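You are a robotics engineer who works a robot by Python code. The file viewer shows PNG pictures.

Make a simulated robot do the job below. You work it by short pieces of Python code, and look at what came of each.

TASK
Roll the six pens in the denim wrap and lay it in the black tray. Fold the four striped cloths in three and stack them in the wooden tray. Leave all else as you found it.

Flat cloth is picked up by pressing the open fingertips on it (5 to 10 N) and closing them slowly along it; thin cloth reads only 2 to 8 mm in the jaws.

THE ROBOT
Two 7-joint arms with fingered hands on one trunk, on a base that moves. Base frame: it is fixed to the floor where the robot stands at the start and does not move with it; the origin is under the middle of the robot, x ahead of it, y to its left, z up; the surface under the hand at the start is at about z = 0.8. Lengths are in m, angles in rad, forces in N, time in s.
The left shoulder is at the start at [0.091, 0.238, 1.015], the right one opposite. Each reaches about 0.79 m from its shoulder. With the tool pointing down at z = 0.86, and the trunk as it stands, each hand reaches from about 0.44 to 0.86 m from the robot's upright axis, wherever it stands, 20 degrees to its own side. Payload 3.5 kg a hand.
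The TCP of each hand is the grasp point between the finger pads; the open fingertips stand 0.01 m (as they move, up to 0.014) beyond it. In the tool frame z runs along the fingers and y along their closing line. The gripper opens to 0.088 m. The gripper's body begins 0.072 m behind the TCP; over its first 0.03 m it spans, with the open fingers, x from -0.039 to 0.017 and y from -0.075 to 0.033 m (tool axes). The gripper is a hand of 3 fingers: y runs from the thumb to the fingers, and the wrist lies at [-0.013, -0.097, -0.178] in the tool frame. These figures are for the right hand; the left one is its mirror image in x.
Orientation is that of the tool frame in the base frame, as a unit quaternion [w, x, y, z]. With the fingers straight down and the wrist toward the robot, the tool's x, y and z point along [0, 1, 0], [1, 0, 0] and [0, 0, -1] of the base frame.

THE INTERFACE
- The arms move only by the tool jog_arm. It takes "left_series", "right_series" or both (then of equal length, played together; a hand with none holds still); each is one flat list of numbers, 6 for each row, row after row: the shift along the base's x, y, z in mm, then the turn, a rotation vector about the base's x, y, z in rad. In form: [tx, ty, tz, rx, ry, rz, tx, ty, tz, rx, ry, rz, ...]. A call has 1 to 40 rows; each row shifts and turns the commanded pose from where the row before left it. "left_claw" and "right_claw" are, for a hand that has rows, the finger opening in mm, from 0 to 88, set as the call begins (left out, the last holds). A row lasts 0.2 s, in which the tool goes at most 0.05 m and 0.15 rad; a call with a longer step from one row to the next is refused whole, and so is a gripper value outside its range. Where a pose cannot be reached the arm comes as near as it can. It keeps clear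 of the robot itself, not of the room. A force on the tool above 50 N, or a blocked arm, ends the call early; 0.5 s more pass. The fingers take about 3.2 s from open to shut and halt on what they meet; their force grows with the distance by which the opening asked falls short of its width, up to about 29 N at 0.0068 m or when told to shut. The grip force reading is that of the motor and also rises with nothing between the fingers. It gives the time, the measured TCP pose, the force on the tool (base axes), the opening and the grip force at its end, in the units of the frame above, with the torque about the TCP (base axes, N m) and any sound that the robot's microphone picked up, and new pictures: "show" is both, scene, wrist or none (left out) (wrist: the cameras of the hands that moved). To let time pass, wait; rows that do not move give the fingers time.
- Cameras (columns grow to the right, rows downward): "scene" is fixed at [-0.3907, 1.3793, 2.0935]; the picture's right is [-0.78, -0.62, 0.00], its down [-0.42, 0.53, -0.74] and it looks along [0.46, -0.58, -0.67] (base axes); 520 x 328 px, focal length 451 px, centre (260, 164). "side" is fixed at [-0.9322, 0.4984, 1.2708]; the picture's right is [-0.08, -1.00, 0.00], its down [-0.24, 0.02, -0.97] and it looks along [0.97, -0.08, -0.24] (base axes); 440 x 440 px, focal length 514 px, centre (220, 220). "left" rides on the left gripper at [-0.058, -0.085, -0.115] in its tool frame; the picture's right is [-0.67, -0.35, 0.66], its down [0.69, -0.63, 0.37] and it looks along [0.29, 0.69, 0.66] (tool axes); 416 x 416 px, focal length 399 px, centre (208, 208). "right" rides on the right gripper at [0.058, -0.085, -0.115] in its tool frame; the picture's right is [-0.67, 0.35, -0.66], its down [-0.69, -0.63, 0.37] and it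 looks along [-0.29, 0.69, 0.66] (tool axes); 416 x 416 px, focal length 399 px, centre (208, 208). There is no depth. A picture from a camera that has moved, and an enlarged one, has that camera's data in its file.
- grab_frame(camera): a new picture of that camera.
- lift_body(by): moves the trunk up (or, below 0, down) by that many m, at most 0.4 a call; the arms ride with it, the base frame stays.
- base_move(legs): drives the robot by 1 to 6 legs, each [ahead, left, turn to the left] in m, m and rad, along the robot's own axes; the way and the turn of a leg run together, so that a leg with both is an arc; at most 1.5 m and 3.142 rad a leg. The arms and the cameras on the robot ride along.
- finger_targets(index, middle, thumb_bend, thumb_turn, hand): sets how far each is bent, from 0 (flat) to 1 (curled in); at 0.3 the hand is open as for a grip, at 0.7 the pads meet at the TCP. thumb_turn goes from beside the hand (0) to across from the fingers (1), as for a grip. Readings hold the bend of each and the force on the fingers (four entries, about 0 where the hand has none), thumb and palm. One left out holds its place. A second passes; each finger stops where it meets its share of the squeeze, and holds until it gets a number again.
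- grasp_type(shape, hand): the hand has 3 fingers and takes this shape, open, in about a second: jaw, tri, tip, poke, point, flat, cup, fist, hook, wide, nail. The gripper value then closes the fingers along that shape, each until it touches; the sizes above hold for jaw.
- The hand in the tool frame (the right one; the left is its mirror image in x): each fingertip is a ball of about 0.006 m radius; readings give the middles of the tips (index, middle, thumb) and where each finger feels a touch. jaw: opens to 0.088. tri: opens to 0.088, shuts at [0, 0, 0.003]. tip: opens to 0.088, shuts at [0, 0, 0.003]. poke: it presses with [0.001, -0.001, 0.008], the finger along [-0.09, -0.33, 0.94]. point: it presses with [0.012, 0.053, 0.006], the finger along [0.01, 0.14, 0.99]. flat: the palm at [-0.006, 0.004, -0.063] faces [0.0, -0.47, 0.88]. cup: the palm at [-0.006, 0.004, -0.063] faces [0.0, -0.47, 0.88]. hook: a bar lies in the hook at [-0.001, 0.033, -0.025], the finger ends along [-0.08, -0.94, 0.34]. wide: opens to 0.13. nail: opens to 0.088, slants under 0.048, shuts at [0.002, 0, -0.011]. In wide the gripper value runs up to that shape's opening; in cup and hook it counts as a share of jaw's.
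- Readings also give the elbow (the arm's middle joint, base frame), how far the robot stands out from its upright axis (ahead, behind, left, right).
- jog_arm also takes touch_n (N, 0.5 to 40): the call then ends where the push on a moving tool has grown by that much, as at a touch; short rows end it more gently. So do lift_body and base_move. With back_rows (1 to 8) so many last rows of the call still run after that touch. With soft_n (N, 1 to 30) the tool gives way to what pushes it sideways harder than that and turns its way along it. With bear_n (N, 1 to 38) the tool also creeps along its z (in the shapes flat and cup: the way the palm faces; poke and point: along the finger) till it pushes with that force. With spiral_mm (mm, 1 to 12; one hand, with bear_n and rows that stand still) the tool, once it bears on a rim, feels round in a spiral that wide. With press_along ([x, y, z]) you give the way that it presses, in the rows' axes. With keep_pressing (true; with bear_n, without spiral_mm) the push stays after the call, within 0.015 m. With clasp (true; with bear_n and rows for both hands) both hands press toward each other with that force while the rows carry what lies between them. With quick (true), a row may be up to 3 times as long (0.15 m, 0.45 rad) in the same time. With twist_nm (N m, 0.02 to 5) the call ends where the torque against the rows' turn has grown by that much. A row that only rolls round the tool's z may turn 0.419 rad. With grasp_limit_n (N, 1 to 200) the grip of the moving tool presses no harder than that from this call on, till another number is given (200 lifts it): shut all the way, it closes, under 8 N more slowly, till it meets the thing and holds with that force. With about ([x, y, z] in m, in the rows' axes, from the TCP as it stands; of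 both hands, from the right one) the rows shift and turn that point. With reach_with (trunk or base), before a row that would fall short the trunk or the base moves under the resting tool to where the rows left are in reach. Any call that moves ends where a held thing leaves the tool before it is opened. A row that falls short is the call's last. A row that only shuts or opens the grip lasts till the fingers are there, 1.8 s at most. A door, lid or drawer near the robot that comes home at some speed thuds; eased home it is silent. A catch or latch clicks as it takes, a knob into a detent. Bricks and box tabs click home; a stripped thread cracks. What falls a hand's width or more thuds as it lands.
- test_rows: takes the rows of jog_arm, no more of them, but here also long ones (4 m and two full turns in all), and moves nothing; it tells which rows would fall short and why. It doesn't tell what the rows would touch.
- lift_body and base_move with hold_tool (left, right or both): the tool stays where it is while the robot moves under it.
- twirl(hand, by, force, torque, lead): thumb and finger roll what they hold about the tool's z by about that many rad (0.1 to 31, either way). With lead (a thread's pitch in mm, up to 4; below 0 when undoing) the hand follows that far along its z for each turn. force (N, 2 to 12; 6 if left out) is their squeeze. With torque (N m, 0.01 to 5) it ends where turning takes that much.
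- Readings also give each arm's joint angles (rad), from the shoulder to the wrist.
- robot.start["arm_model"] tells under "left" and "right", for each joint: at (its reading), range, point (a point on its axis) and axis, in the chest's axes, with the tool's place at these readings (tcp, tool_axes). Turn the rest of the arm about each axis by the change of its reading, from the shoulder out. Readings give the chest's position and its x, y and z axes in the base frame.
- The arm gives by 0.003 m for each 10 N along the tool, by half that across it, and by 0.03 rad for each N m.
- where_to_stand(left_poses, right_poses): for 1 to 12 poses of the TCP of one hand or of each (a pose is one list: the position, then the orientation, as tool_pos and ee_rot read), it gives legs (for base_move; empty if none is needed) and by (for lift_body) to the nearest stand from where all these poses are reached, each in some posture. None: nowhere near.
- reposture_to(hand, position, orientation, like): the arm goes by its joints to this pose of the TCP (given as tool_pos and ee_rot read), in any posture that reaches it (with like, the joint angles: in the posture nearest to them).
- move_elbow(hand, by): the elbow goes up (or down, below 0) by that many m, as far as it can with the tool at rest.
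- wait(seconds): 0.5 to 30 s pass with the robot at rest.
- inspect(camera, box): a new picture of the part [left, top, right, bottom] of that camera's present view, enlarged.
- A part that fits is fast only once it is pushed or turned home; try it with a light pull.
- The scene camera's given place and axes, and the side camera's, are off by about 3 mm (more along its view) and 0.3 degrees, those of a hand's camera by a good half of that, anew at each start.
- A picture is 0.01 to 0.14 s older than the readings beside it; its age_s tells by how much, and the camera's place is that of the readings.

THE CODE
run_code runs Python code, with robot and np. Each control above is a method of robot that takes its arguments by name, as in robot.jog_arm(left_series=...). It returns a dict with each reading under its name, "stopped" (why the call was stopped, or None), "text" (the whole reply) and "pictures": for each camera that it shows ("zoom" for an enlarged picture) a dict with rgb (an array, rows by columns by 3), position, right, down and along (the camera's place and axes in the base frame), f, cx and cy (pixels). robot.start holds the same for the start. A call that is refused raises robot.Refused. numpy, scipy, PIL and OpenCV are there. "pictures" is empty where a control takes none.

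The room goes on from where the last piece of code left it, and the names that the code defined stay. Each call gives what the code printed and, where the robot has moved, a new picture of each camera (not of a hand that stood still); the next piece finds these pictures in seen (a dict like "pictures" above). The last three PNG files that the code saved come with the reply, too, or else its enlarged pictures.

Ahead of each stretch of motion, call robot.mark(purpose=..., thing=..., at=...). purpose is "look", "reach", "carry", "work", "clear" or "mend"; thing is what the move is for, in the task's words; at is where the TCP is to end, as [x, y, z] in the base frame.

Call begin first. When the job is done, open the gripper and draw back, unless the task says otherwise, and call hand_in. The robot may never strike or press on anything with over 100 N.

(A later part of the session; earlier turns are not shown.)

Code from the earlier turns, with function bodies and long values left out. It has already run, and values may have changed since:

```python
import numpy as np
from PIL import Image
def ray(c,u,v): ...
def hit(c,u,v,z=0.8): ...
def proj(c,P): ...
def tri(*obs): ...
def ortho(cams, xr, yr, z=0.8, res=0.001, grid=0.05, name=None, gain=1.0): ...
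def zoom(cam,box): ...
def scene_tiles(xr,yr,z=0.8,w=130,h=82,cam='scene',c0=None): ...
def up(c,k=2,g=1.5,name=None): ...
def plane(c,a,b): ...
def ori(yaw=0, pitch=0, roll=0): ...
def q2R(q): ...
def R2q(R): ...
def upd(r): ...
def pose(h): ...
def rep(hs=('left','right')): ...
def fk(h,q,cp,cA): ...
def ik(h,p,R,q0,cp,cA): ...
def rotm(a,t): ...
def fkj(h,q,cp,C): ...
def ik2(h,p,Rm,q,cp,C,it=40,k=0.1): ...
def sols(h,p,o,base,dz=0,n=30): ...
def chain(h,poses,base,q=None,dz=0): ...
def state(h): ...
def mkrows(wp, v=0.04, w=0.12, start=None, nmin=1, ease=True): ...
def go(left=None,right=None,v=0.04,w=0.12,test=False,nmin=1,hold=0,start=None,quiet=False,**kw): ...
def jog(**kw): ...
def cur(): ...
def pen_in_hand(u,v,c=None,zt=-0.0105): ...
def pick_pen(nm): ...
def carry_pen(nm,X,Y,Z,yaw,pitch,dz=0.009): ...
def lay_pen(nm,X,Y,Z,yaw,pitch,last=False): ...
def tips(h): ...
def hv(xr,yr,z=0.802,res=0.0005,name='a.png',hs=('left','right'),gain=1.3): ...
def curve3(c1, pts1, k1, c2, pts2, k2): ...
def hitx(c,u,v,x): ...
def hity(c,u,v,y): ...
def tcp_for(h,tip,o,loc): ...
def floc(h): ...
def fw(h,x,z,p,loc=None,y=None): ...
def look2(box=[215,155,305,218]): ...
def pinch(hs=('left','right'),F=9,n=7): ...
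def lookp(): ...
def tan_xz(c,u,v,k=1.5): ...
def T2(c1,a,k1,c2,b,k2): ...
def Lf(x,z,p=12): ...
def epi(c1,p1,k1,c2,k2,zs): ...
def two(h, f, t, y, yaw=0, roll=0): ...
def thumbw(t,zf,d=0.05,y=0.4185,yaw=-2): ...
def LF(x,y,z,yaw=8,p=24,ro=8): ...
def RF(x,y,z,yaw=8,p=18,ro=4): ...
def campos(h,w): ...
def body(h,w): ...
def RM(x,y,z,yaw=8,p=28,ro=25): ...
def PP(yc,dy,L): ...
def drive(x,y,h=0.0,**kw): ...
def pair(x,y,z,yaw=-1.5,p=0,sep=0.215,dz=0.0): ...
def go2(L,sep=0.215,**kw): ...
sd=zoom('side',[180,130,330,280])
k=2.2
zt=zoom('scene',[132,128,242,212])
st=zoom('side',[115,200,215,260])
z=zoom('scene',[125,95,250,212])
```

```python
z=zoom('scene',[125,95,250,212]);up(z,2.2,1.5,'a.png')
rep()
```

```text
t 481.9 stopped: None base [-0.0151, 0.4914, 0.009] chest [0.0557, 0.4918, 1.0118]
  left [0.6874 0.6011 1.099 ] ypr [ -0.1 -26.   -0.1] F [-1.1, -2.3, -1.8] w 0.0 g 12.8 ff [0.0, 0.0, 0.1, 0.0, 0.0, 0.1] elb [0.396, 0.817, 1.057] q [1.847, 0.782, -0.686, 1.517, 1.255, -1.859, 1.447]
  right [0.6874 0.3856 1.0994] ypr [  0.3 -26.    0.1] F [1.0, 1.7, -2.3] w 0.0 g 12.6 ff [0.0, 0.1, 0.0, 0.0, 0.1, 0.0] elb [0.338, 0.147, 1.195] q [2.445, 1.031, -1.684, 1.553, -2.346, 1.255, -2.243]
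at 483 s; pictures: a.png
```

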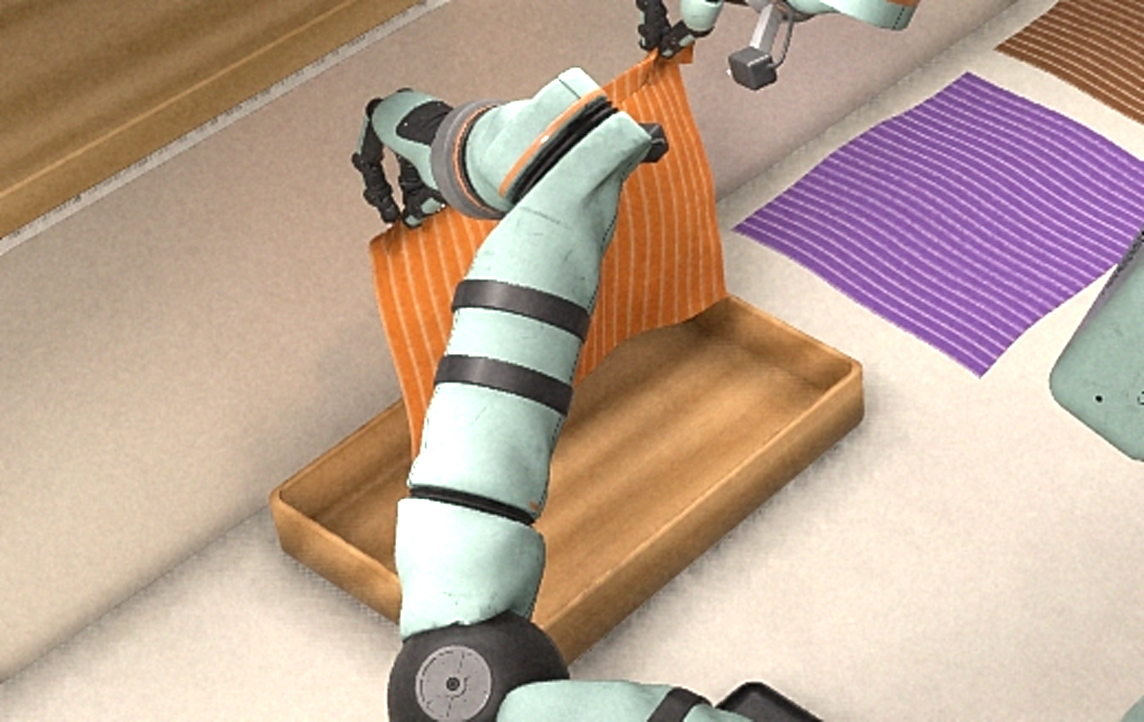

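```python
for p in [(727,295),(690,62),(371,245),(412,450),(630,335),(580,385)]:
    print(p,[hitx(z,p[0]/k,p[1]/k,x).round(3).tolist() for x in (0.675,0.69,0.705,0.72)])
yc=0.503
L1=[(0.735,yc,1.06,1,-24),(0.738,yc,1.036,1,-22),(0.72,yc,1.024,1,-21),(0.69,yc,0.995,1,-19),(0.652,yc,0.957,1,-15)]
L2=[(0.66,yc,0.945,1,-14),(0.69,yc,0.917,1,-12),(0.728,yc,0.88,1,-8)]
L3=[(0.72,yc,0.865,1,-6),(0.70,yc,0.845,1,-3),(0.675,yc,0.825,1,0)]
go2(L1+L2+L3,test=True);
```

```text
(727, 295) [[0.675, 0.362, 0.88], [0.69, 0.348, 0.863], [0.705, 0.333, 0.846], [0.72, 0.319, 0.829]]
(690, 62) [[0.675, 0.375, 1.08], [0.69, 0.361, 1.065], [0.705, 0.347, 1.051], [0.72, 0.333, 1.037]]
(371, 245) [[0.675, 0.638, 1.096], [0.69, 0.627, 1.082], [0.705, 0.617, 1.068], [0.72, 0.606, 1.054]]
(412, 450) [[0.675, 0.638, 0.936], [0.69, 0.627, 0.92], [0.705, 0.617, 0.903], [0.72, 0.607, 0.887]]
(630, 335) [[0.675, 0.453, 0.905], [0.69, 0.44, 0.888], [0.705, 0.427, 0.871], [0.72, 0.414, 0.854]]
(580, 385) [[0.675, 0.5, 0.894], [0.69, 0.488, 0.877], [0.705, 0.476, 0.86], [0.72, 0.463, 0.843]]
11 rows: every row is in reach
left fingertips at the last pose, as now bent (base frame): [[0.671, 0.603, 0.822], [0.671, 0.62, 0.821], [0.663, 0.611, 0.821]]
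right fingertips at the last pose, as now bent (base frame): [[0.676, 0.402, 0.823], [0.676, 0.388, 0.823], [0.668, 0.396, 0.822]]
at 483 s; pictures: scene, side
```

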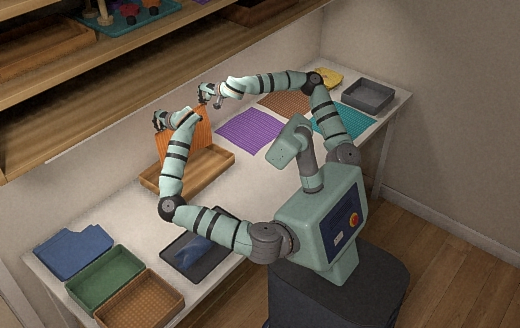

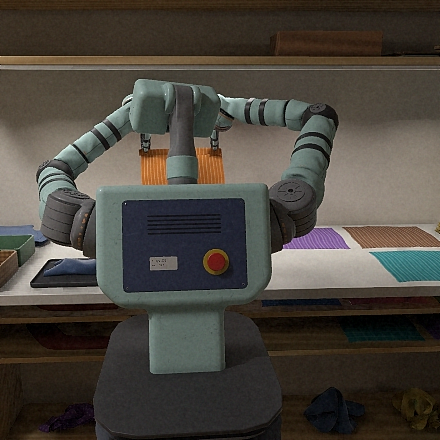

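```python
robot.mark(purpose='work',thing='orange striped cloth: fold in three in the wooden tray',at=[0.652,0.61,0.955])
go2([(0.725,yc,1.075,1,-24),(0.74,yc,1.036,1,-22)],v=0.012,hold=3,quiet=True)
go2([(0.727,yc,1.022,1,-21),(0.69,yc,0.991,1,-19),(0.652,yc,0.955,1,-15)],v=0.01)
z=zoom('scene',[132,115,242,212]);up(z,2.2,1.4,'a.png')
```

```text
t 490.0 stopped: None base [-0.0152, 0.4913, 0.009] chest [0.0551, 0.4908, 1.0119]
  left [0.6504 0.6104 0.9554] ypr [  0.9 -14.6  -0.1] F [1.1, -1.2, -2.7] w 0.0 g 13.1 ff [0.0, 0.0, 0.1, 0.0, 0.1, 0.0] elb [0.384, 0.851, 0.986] q [1.578, 0.829, -0.726, 1.752, 1.312, -1.932, 1.634]
  right [0.6536 0.3956 0.9554] ypr [  0.8 -14.9   0.5] F [0.3, 1.2, -0.8] w 0.0 g 12.9 ff [0.0, 0.0, 0.1, 0.1, 0.0, 0.1] elb [0.36, 0.139, 1.154] q [2.269, 1.023, -1.731, 1.756, -2.417, 1.253, -2.037]
at 490 s; pictures: scene, right, left, side, a.png
```

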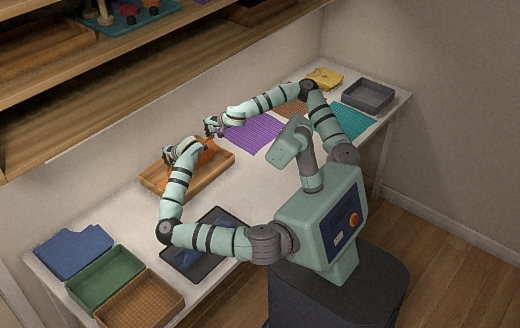

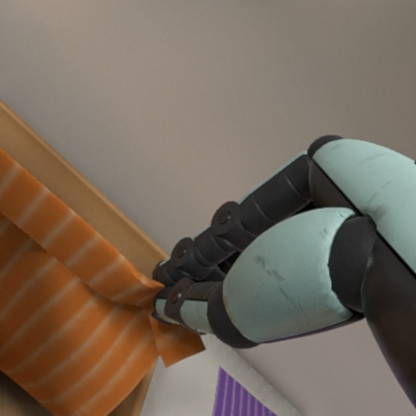

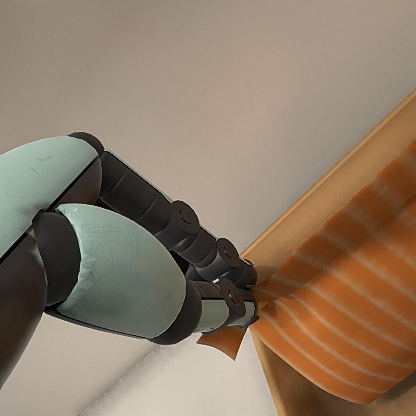

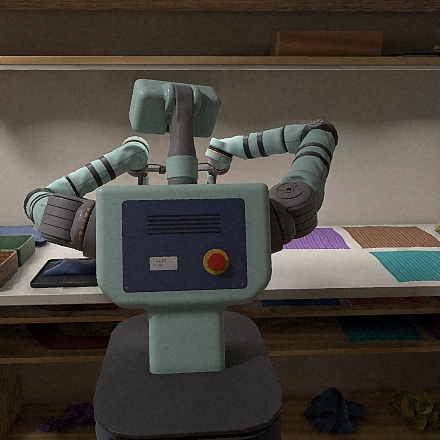

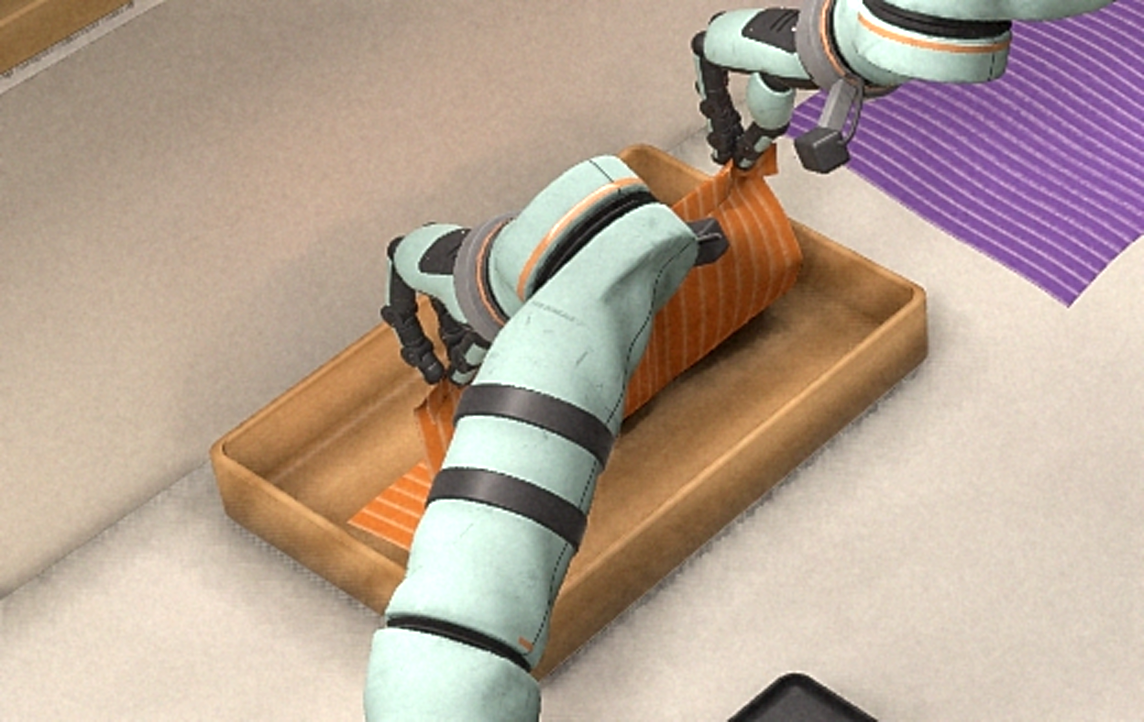

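```python
for p in [(348,523),(420,462),(408,548)]: print(p,hit(z,p[0]/k,p[1]/k,0.808).round(3))
for p in [(803,260),(795,285),(790,225),(765,178)]: print(p,[hity(z,p[0]/k,p[1]/k,y).round(3).tolist() for y in (0.365,0.372)])
```

```text
(348, 523) [0.731 0.637 0.808]
(420, 462) [0.736 0.58  0.808]
(408, 548) [0.692 0.63  0.808]
(803, 260) [[0.643, 0.365, 0.859], [0.636, 0.372, 0.868]]
(795, 285) [[0.651, 0.365, 0.836], [0.644, 0.372, 0.845]]
(790, 225) [[0.651, 0.365, 0.881], [0.644, 0.372, 0.889]]
(765, 178) [[0.668, 0.365, 0.907], [0.661, 0.372, 0.915]]
at 490 s; pictures: none, as the robot has not moved
```

```python
go2([(0.662,yc,0.944,1,-14),(0.692,yc,0.912,1,-10),(0.73,yc,0.874,1,-4)],v=0.01)
z=zoom('scene',[132,125,242,212]);up(z,2.2,1.4,'a.png')
l=robot.grab_frame(camera='left')['pictures']['left'];r_=robot.grab_frame(camera='right')['pictures']['right']
Image.fromarray(np.hstack([up(l,1.5,1.4),up(r_,1.5,1.4)])).save('c.png')
```

```text
t 493.2 stopped: None base [-0.0152, 0.4913, 0.009] chest [0.0557, 0.4911, 1.0119]
  left [0.7283 0.6106 0.8737] ypr [ 0.9 -4.1 -0. ] F [0.3, -1.9, 0.8] w 0.0 g 13.4 ff [0.0, 0.1, 0.1, 0.0, 0.0, 0.1] elb [0.401, 0.798, 0.968] q [1.595, 0.637, -0.768, 1.22, 1.215, -1.641, 1.267]
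  right [0.7321 0.3965 0.8735] ypr [ 0.9 -3.9 -0. ] F [-0.4, -0.8, -0.7] w 0.0 g 13.6 ff [0.0, 0.0, 0.0, 0.0, 0.1, 0.0] elb [0.403, 0.196, 1.092] q [2.07, 0.77, -1.702, 1.199, -2.121, 1.094, -2.382]
at 493 s; pictures: scene, right, left, side, a.png, c.png
```

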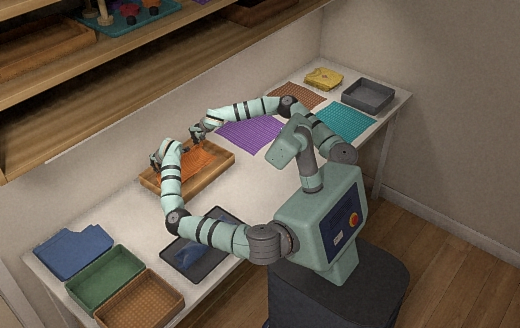

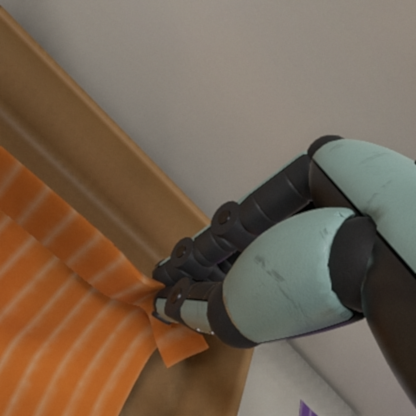

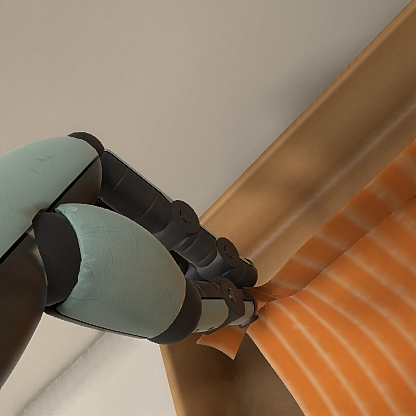

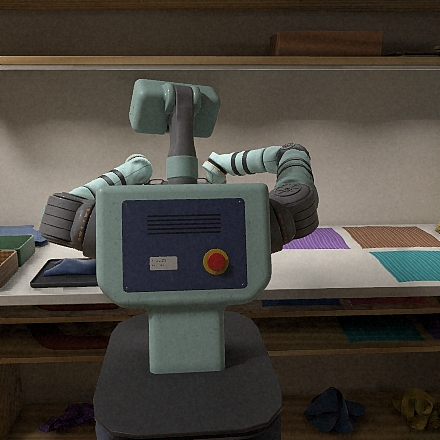

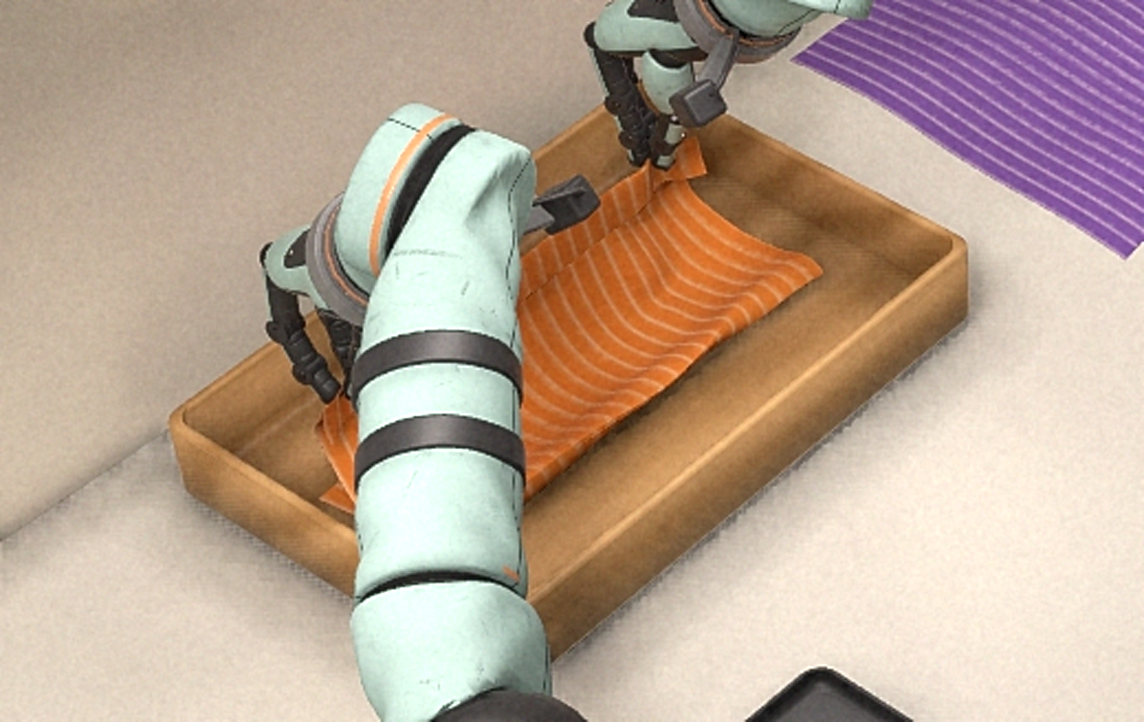

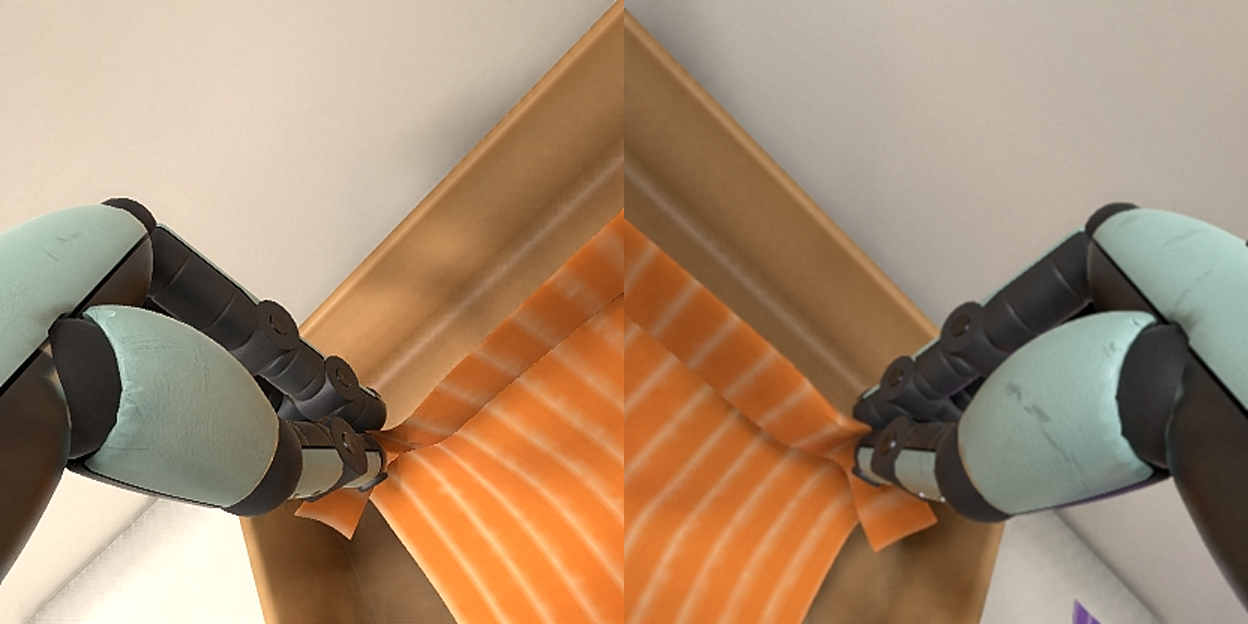

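```python
for p in [(822,270),(750,320),(700,355),(620,415),(530,492),(320,498)]: print(p,[hit(z,p[0]/k,p[1]/k,h_).round(3).tolist() for h_ in (0.808,0.813)])
im=ortho(z,(0.56,0.82),(0.31,0.69),z=0.813,res=0.0004,name='a.png',gain=1.3,grid=0.02)
```

```text
(822, 270) [[0.655, 0.362, 0.808], [0.651, 0.366, 0.813]]
(750, 320) [[0.658, 0.414, 0.808], [0.654, 0.417, 0.813]]
(700, 355) [[0.66, 0.448, 0.808], [0.656, 0.452, 0.813]]
(620, 415) [[0.66, 0.505, 0.808], [0.656, 0.508, 0.813]]
(530, 492) [[0.656, 0.571, 0.808], [0.652, 0.574, 0.813]]
(320, 498) [[0.733, 0.637, 0.808], [0.729, 0.64, 0.813]]
at 493 s; pictures: a.png
```

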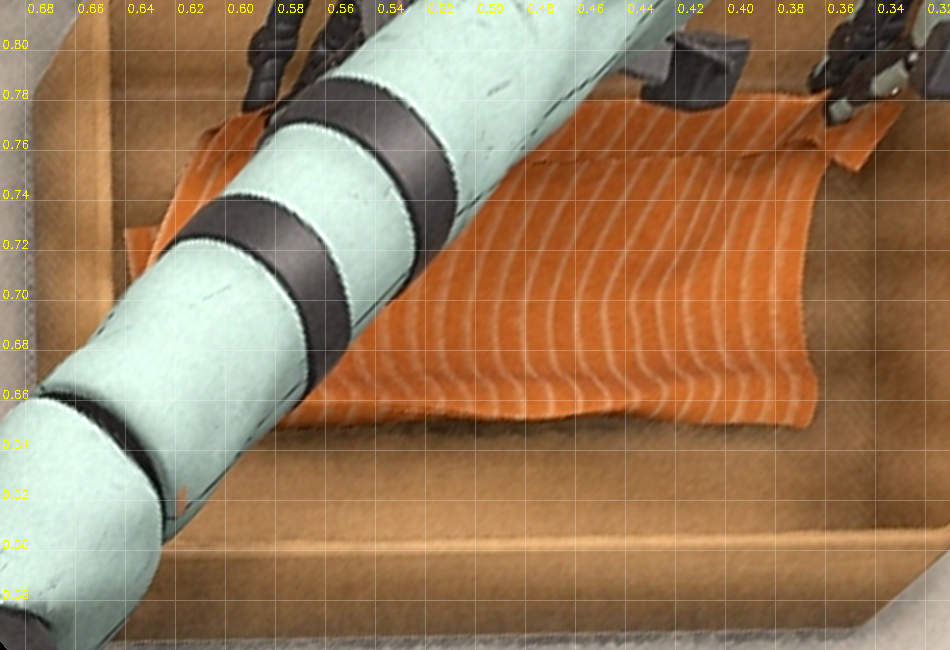

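```python
go2([(0.722,yc,0.864,1,-3),(0.70,yc,0.846,1,0),(0.681,yc,0.834,1,2)],v=0.008)
def lk(box=[140,130,240,210],g=1.4):
    z=zoom('scene',box);up(z,2.2,g,'a.png')
    l=robot.grab_frame(camera='left')['pictures']['left'];r_=robot.grab_frame(camera='right')['pictures']['right']
    Image.fromarray(np.hstack([up(l,1.5,g),up(r_,1.5,g)])).save('c.png');return z,l,r_
z,l,r_=lk()
hv((0.62,0.78),(0.34,0.66),z=0.818,res=0.0005,name='b.png')
```

```text
t 495.4 stopped: None base [-0.0152, 0.4913, 0.009] chest [0.0553, 0.491, 1.012]
  left [0.6791 0.6103 0.8341] ypr [1.1 1.9 0.2] F [1.8, -1.7, -1.5] w 0.0 g 13.2 ff [0.1, 0.0, 0.0, 0.0, 0.1, 0.0] elb [0.39, 0.821, 0.948] q [1.504, 0.695, -0.803, 1.41, 1.326, -1.766, 1.424]
  right [0.6825 0.3948 0.8342] ypr [ 1.1  1.9 -0.3] F [-0.5, 1.0, 0.1] w 0.0 g 12.9 ff [0.0, 0.0, 0.0, 0.1, 0.0, 0.0] elb [0.398, 0.176, 1.09] q [2.049, 0.834, -1.733, 1.401, -2.145, 1.14, -2.285]
at 495 s; pictures: scene, right, left, side, a.png, c.png, b.png
```

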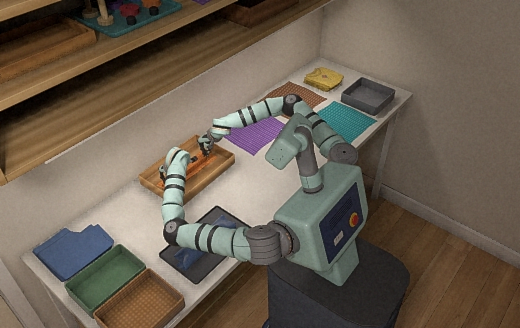

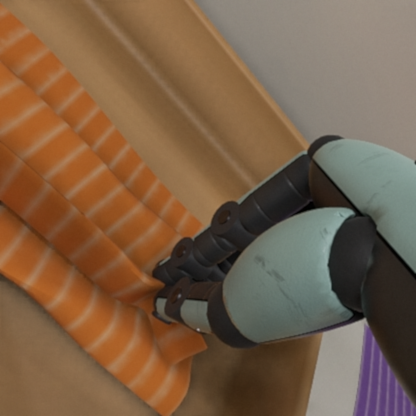

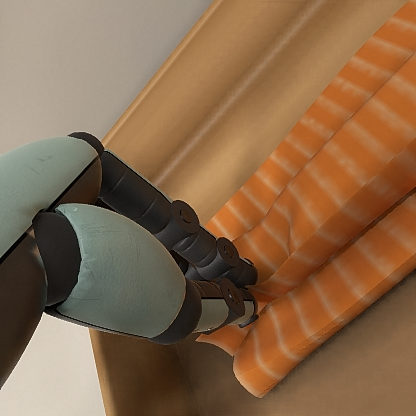

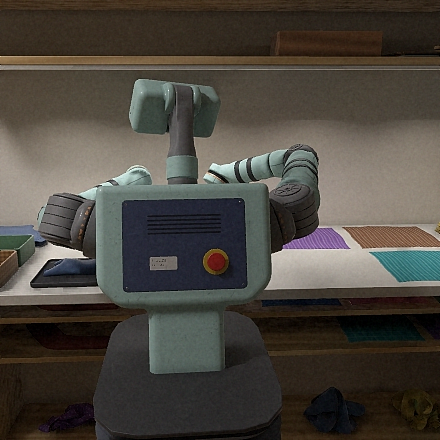

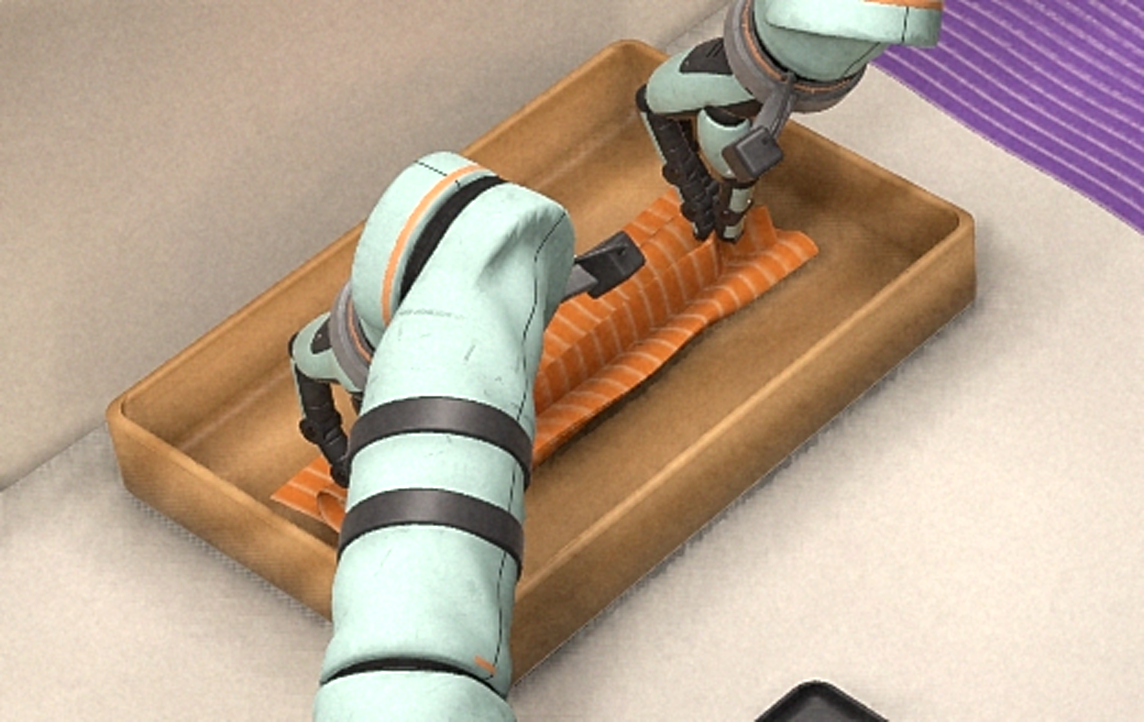

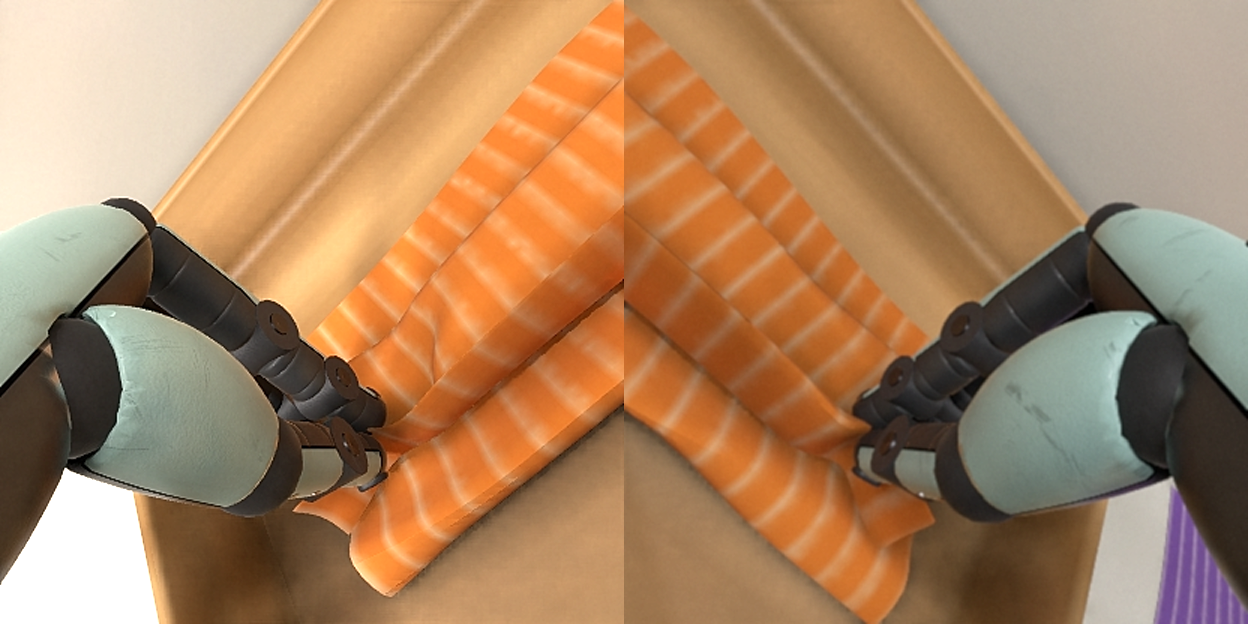

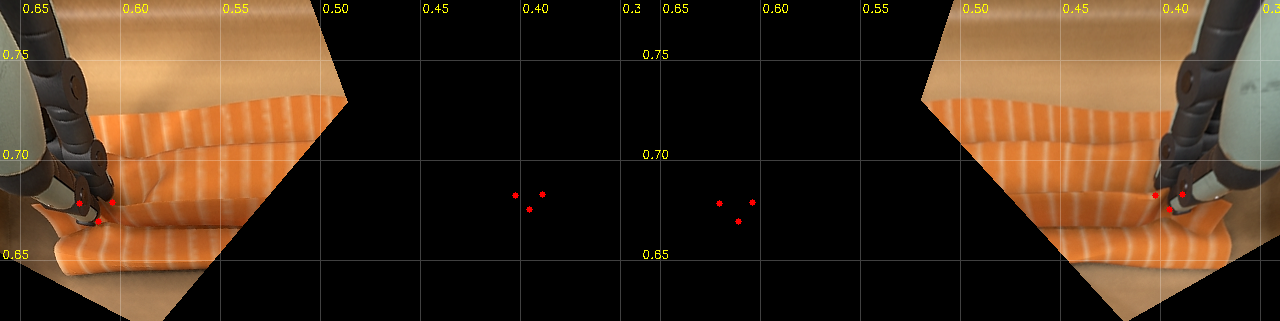

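```python
z=zoom('scene',[158,172,184,194]);up(z,2,1.6,'a.png')
lz=zoom('left',[180,200,380,416]);rz=zoom('right',[40,200,240,416])
Image.fromarray(np.hstack([up(lz,1.6,1.4),up(rz,1.6,1.4)])).save('c.png')
z2=zoom('scene',[190,140,226,176]);up(z2,2,1.5,'b.png')
```

```text
at 495 s; pictures: a.png, c.png, b.png
```

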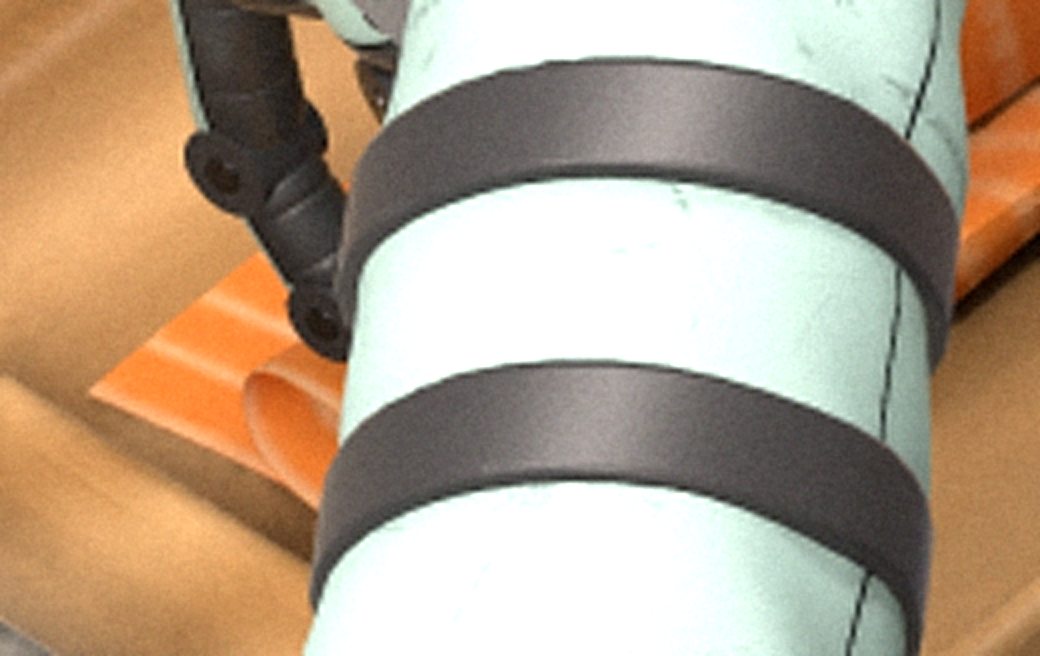

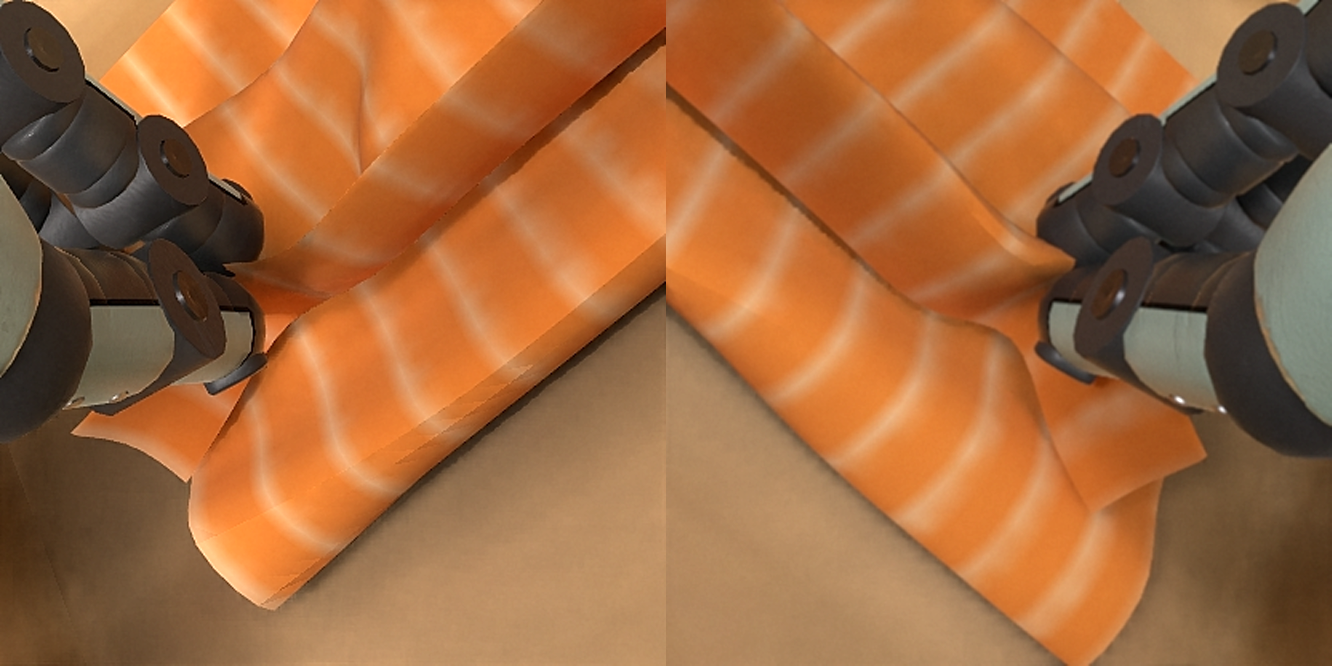

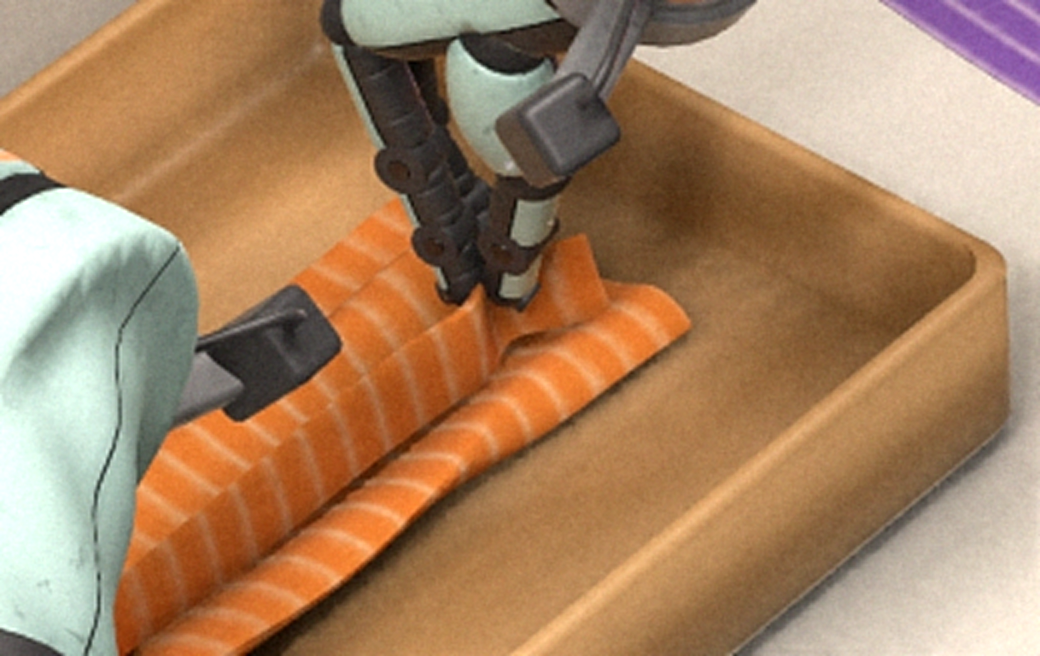

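```python
for p in (15,20,25,30):
    print(p);go2([(0.71,yc,0.87,1,0),(0.725,yc,0.905,1,-4),(0.742,yc,0.888,1,-3),(0.72,yc,0.858,1,p*0.5),(0.692,yc,0.835,1,p)],test=True)
for h,dy in (('left',0.1075),('right',-0.1075)):
    chain(h,[((0.692,yc+dy,0.835),(1,p,0)) for p in (10,15,20,25,30)],(-0.015,0.491))
```

```text
15
7 rows: every row is in reach
left fingertips at the last pose, as now bent (base frame): [[0.689, 0.604, 0.832], [0.688, 0.621, 0.831], [0.68, 0.611, 0.834]]
right fingertips at the last pose, as now bent (base frame): [[0.693, 0.402, 0.832], [0.693, 0.388, 0.831], [0.687, 0.396, 0.834]]
20
8 rows: every row is in reach
left fingertips at the last pose, as now bent (base frame): [[0.689, 0.604, 0.832], [0.688, 0.621, 0.832], [0.68, 0.611, 0.834]]
right fingertips at the last pose, as now bent (base frame): [[0.693, 0.402, 0.832], [0.693, 0.388, 0.831], [0.687, 0.396, 0.834]]
25
8 rows: right hand would fall short: row 8 (row 8: joint 7 at its end (1 is at the shoulder); short by 0.007 m and 0.052 rad; another posture of the arm reaches the last pose; with reach_with the robot looks for a place from which the rows are in reach)
left fingertips at the last pose, as now bent (base frame): [[0.689, 0.604, 0.832], [0.688, 0.621, 0.832], [0.68, 0.611, 0.835]]
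right fingertips at the last pose, as now bent (base frame): [[0.693, 0.402, 0.832], [0.693, 0.388, 0.831], [0.687, 0.396, 0.835]]
30
9 rows: right hand would fall short: row 7, 8, 9 (row 7: joint 7 at its end (1 is at the shoulder); short by 0.005 m and 0.052 rad; the last pose is in reach with the trunk moved by -0.05 m; with reach_with the robot looks for a place from which the rows are in reach)
left fingertips at the last pose, as now bent (base frame): [[0.689, 0.604, 0.832], [0.687, 0.621, 0.832], [0.68, 0.611, 0.836]]
right fingertips at the last pose, as now bent (base frame): [[0.693, 0.402, 0.832], [0.692, 0.388, 0.831], [0.687, 0.396, 0.836]]
left (0.692, 0.6105, 0.835) (1, 10, 0) err 0.000 q [ 1.63  0.67 -0.93  1.15  1.51 -1.7   1.3 ] elb [0.4  0.8  0.98]
left (0.692, 0.6105, 0.835) (1, 15, 0) err 0.000 q [ 1.69  0.63 -0.98  1.02  1.62 -1.73  1.24] elb [0.41 0.78 0.99]
left (0.692, 0.6105, 0.835) (1, 20, 0) err 0.000 q [ 1.72  0.57 -0.95  0.86  1.69 -1.79  1.18] elb [0.41 0.76 1.  ]
left (0.692, 0.6105, 0.835) (1, 25, 0) err 0.000 q [ 1.75  0.47 -0.87  0.65  1.69 -1.88  1.09] elb [0.42 0.73 1.  ]
left (0.692, 0.6105, 0.835) (1, 30, 0) err 0.001 q [ 1.88  0.3  -0.71  0.19  1.55 -1.85  0.86] elb [0.41 0.67 1.03]
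right (0.692, 0.3955, 0.835) (1, 10, 0) err 0.000 q [ 2.06  0.7  -1.79  1.12 -1.84  1.16 -2.57] elb [0.41 0.21 1.09]
right (0.692, 0.3955, 0.835) (1, 15, 0) err 0.000 q [ 2.04  0.65 -1.76  0.98 -1.77  1.26 -2.73] elb [0.41 0.22 1.08]
right (0.692, 0.3955, 0.835) (1, 20, 0) err 0.000 q [ 2.02  0.58 -1.73  0.81 -1.72  1.38 -2.9 ] elb [0.41 0.24 1.07]
right (0.692, 0.3955, 0.835) (1, 25, 0) err 0.024 q [ 2.01  0.47 -1.73  0.58 -1.67  1.52 -2.98] elb [0.41 0.27 1.05]
right (0.692, 0.3955, 0.835) (1, 30, 0) err 0.059 q [ 1.99  0.38 -1.72  0.36 -1.67  1.65 -2.98] elb [0.41 0.3  1.04]
at 495 s; pictures: scene, side
```

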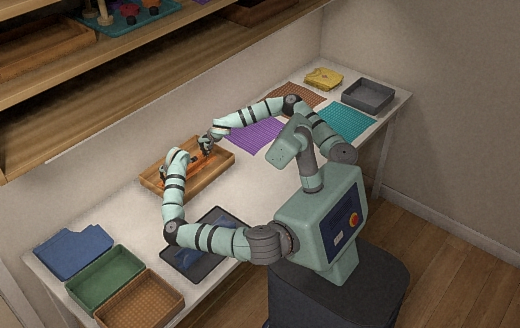

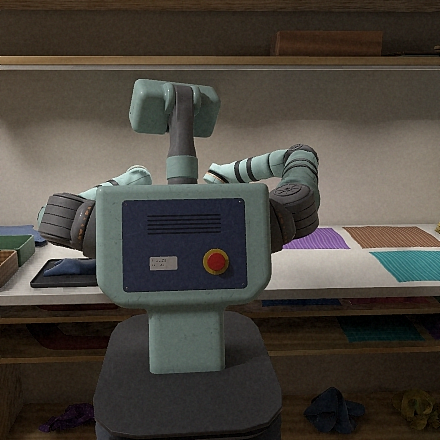

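```python
robot.mark(purpose='mend',thing='orange striped cloth: even out the three layers',at=[0.745,0.61,0.884])
go2([(0.695,yc,0.872,1,0),(0.712,yc,0.917,1,-3),(0.745,yc,0.885,1,-2)],v=0.01)
z,l,r_=lk()
im=ortho(z,(0.60,0.80),(0.33,0.67),z=0.813,res=0.0004,name='b.png',gain=1.3,grid=0.02)
```

```text
t 498.7 stopped: None base [-0.0152, 0.4913, 0.009] chest [0.0558, 0.4909, 1.012]
  left [0.7432 0.6105 0.8849] ypr [ 1.  -2.  -0.1] F [0.4, -3.5, -0.4] w 0.0 g 12.7 ff [0.0, 0.0, 0.0, 0.1, 0.0, 0.0] elb [0.407, 0.779, 0.985] q [1.665, 0.595, -0.77, 1.063, 1.253, -1.623, 1.183]
  right [0.7473 0.3947 0.8845] ypr [ 0.8 -1.9 -0.1] F [0.2, 0.1, -1.6] w 0.0 g 13.3 ff [0.1, 0.0, 0.0, 0.0, 0.0, 0.0] elb [0.406, 0.213, 1.09] q [2.073, 0.712, -1.684, 1.04, -2.019, 1.121, -2.538]
at 499 s; pictures: scene, right, left, side, a.png, c.png, b.png
```

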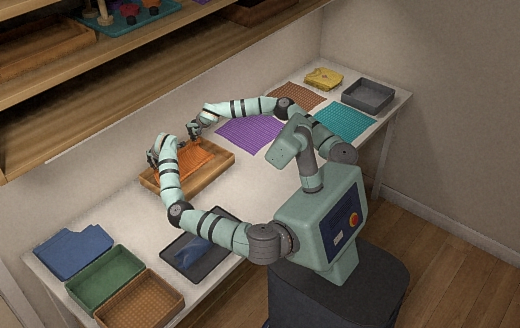

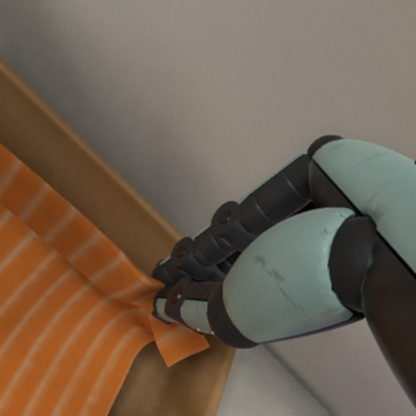

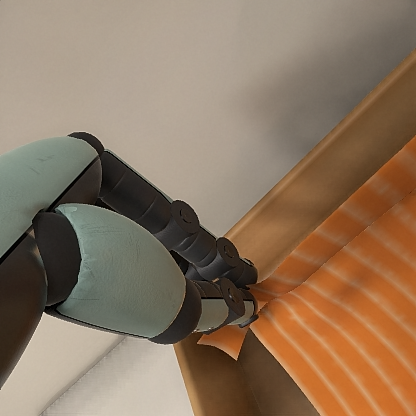

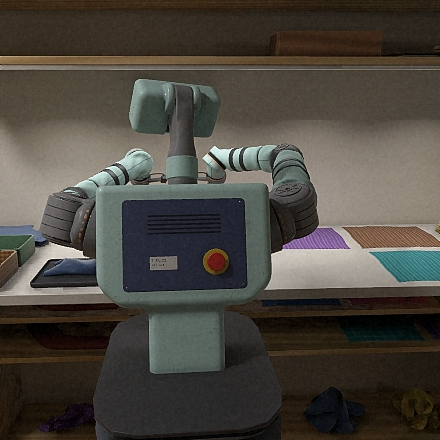

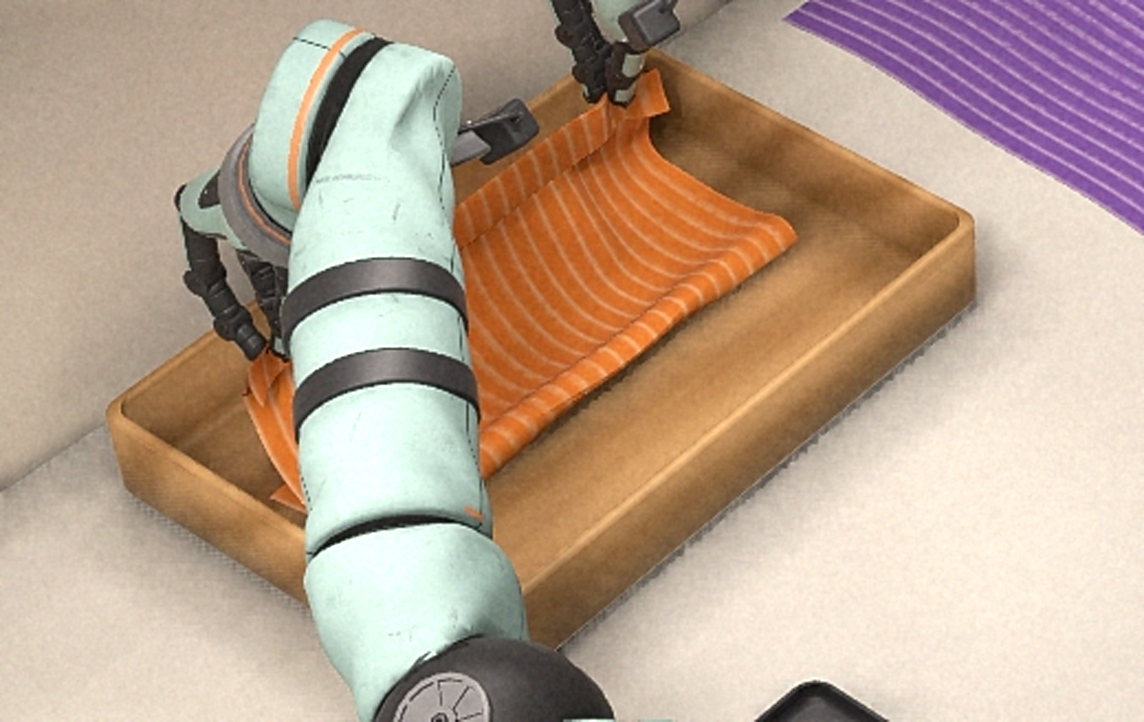

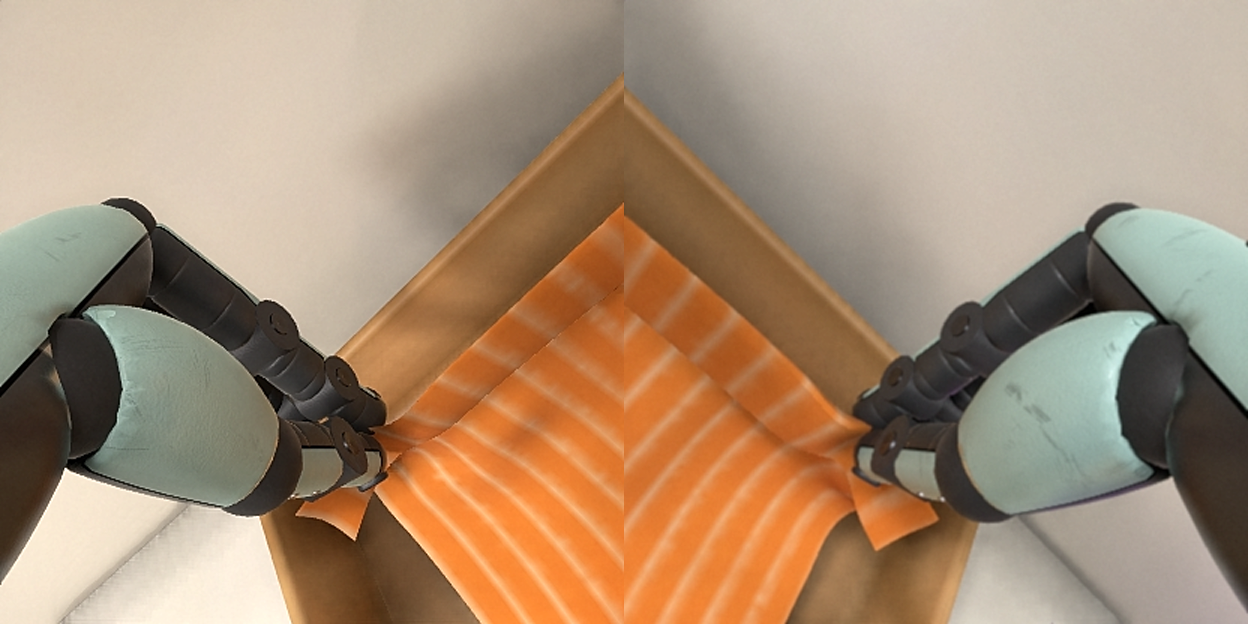

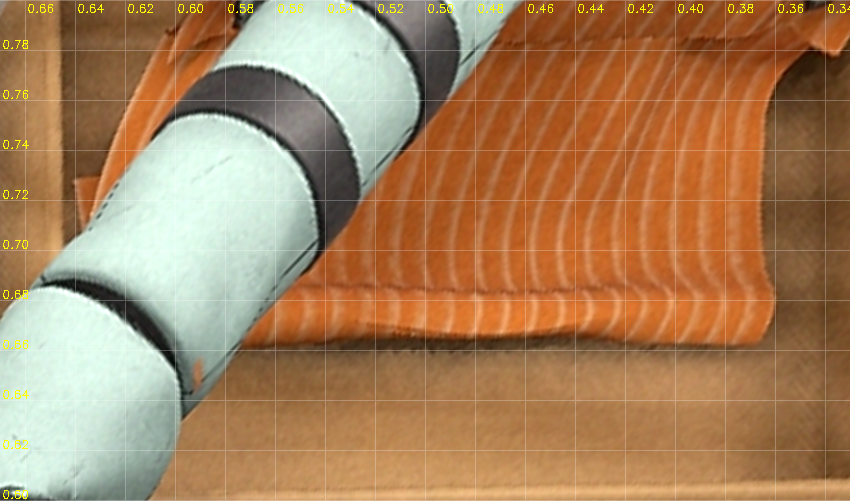

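```python
robot.mark(purpose='work',thing='orange striped cloth: fold in three in the wooden tray',at=[0.692,0.61,0.838])
go2([(0.742,yc,0.872,1,0),(0.718,yc,0.854,1,9),(0.693,yc,0.841,1,19)],v=0.008,w=0.06)
z,l,r_=lk()
hv((0.62,0.78),(0.34,0.66),z=0.818,res=0.0005,name='b.png')
```

```text
t 501.3 stopped: None base [-0.0152, 0.4913, 0.009] chest [0.0557, 0.4911, 1.012]
  left [0.6913 0.6102 0.8407] ypr [ 1.1 19.   0. ] F [2.2, -2.6, -1.1] w 0.0 g 13.1 ff [0.0, 0.0, 0.0, 0.0, 0.0, 0.0] elb [0.409, 0.761, 0.979] q [1.665, 0.527, -0.738, 0.92, 1.569, -1.939, 1.232]
  right [0.6945 0.3961 0.8417] ypr [ 1.  18.8  0.3] F [-1.0, -0.5, 0.7] w 0.0 g 13.1 ff [0.0, 0.0, 0.0, 0.1, 0.0, 0.1] elb [0.412, 0.23, 1.074] q [2.035, 0.642, -1.686, 0.911, -1.792, 1.393, -2.845]
at 501 s; pictures: scene, right, left, side, a.png, c.png, b.png
```

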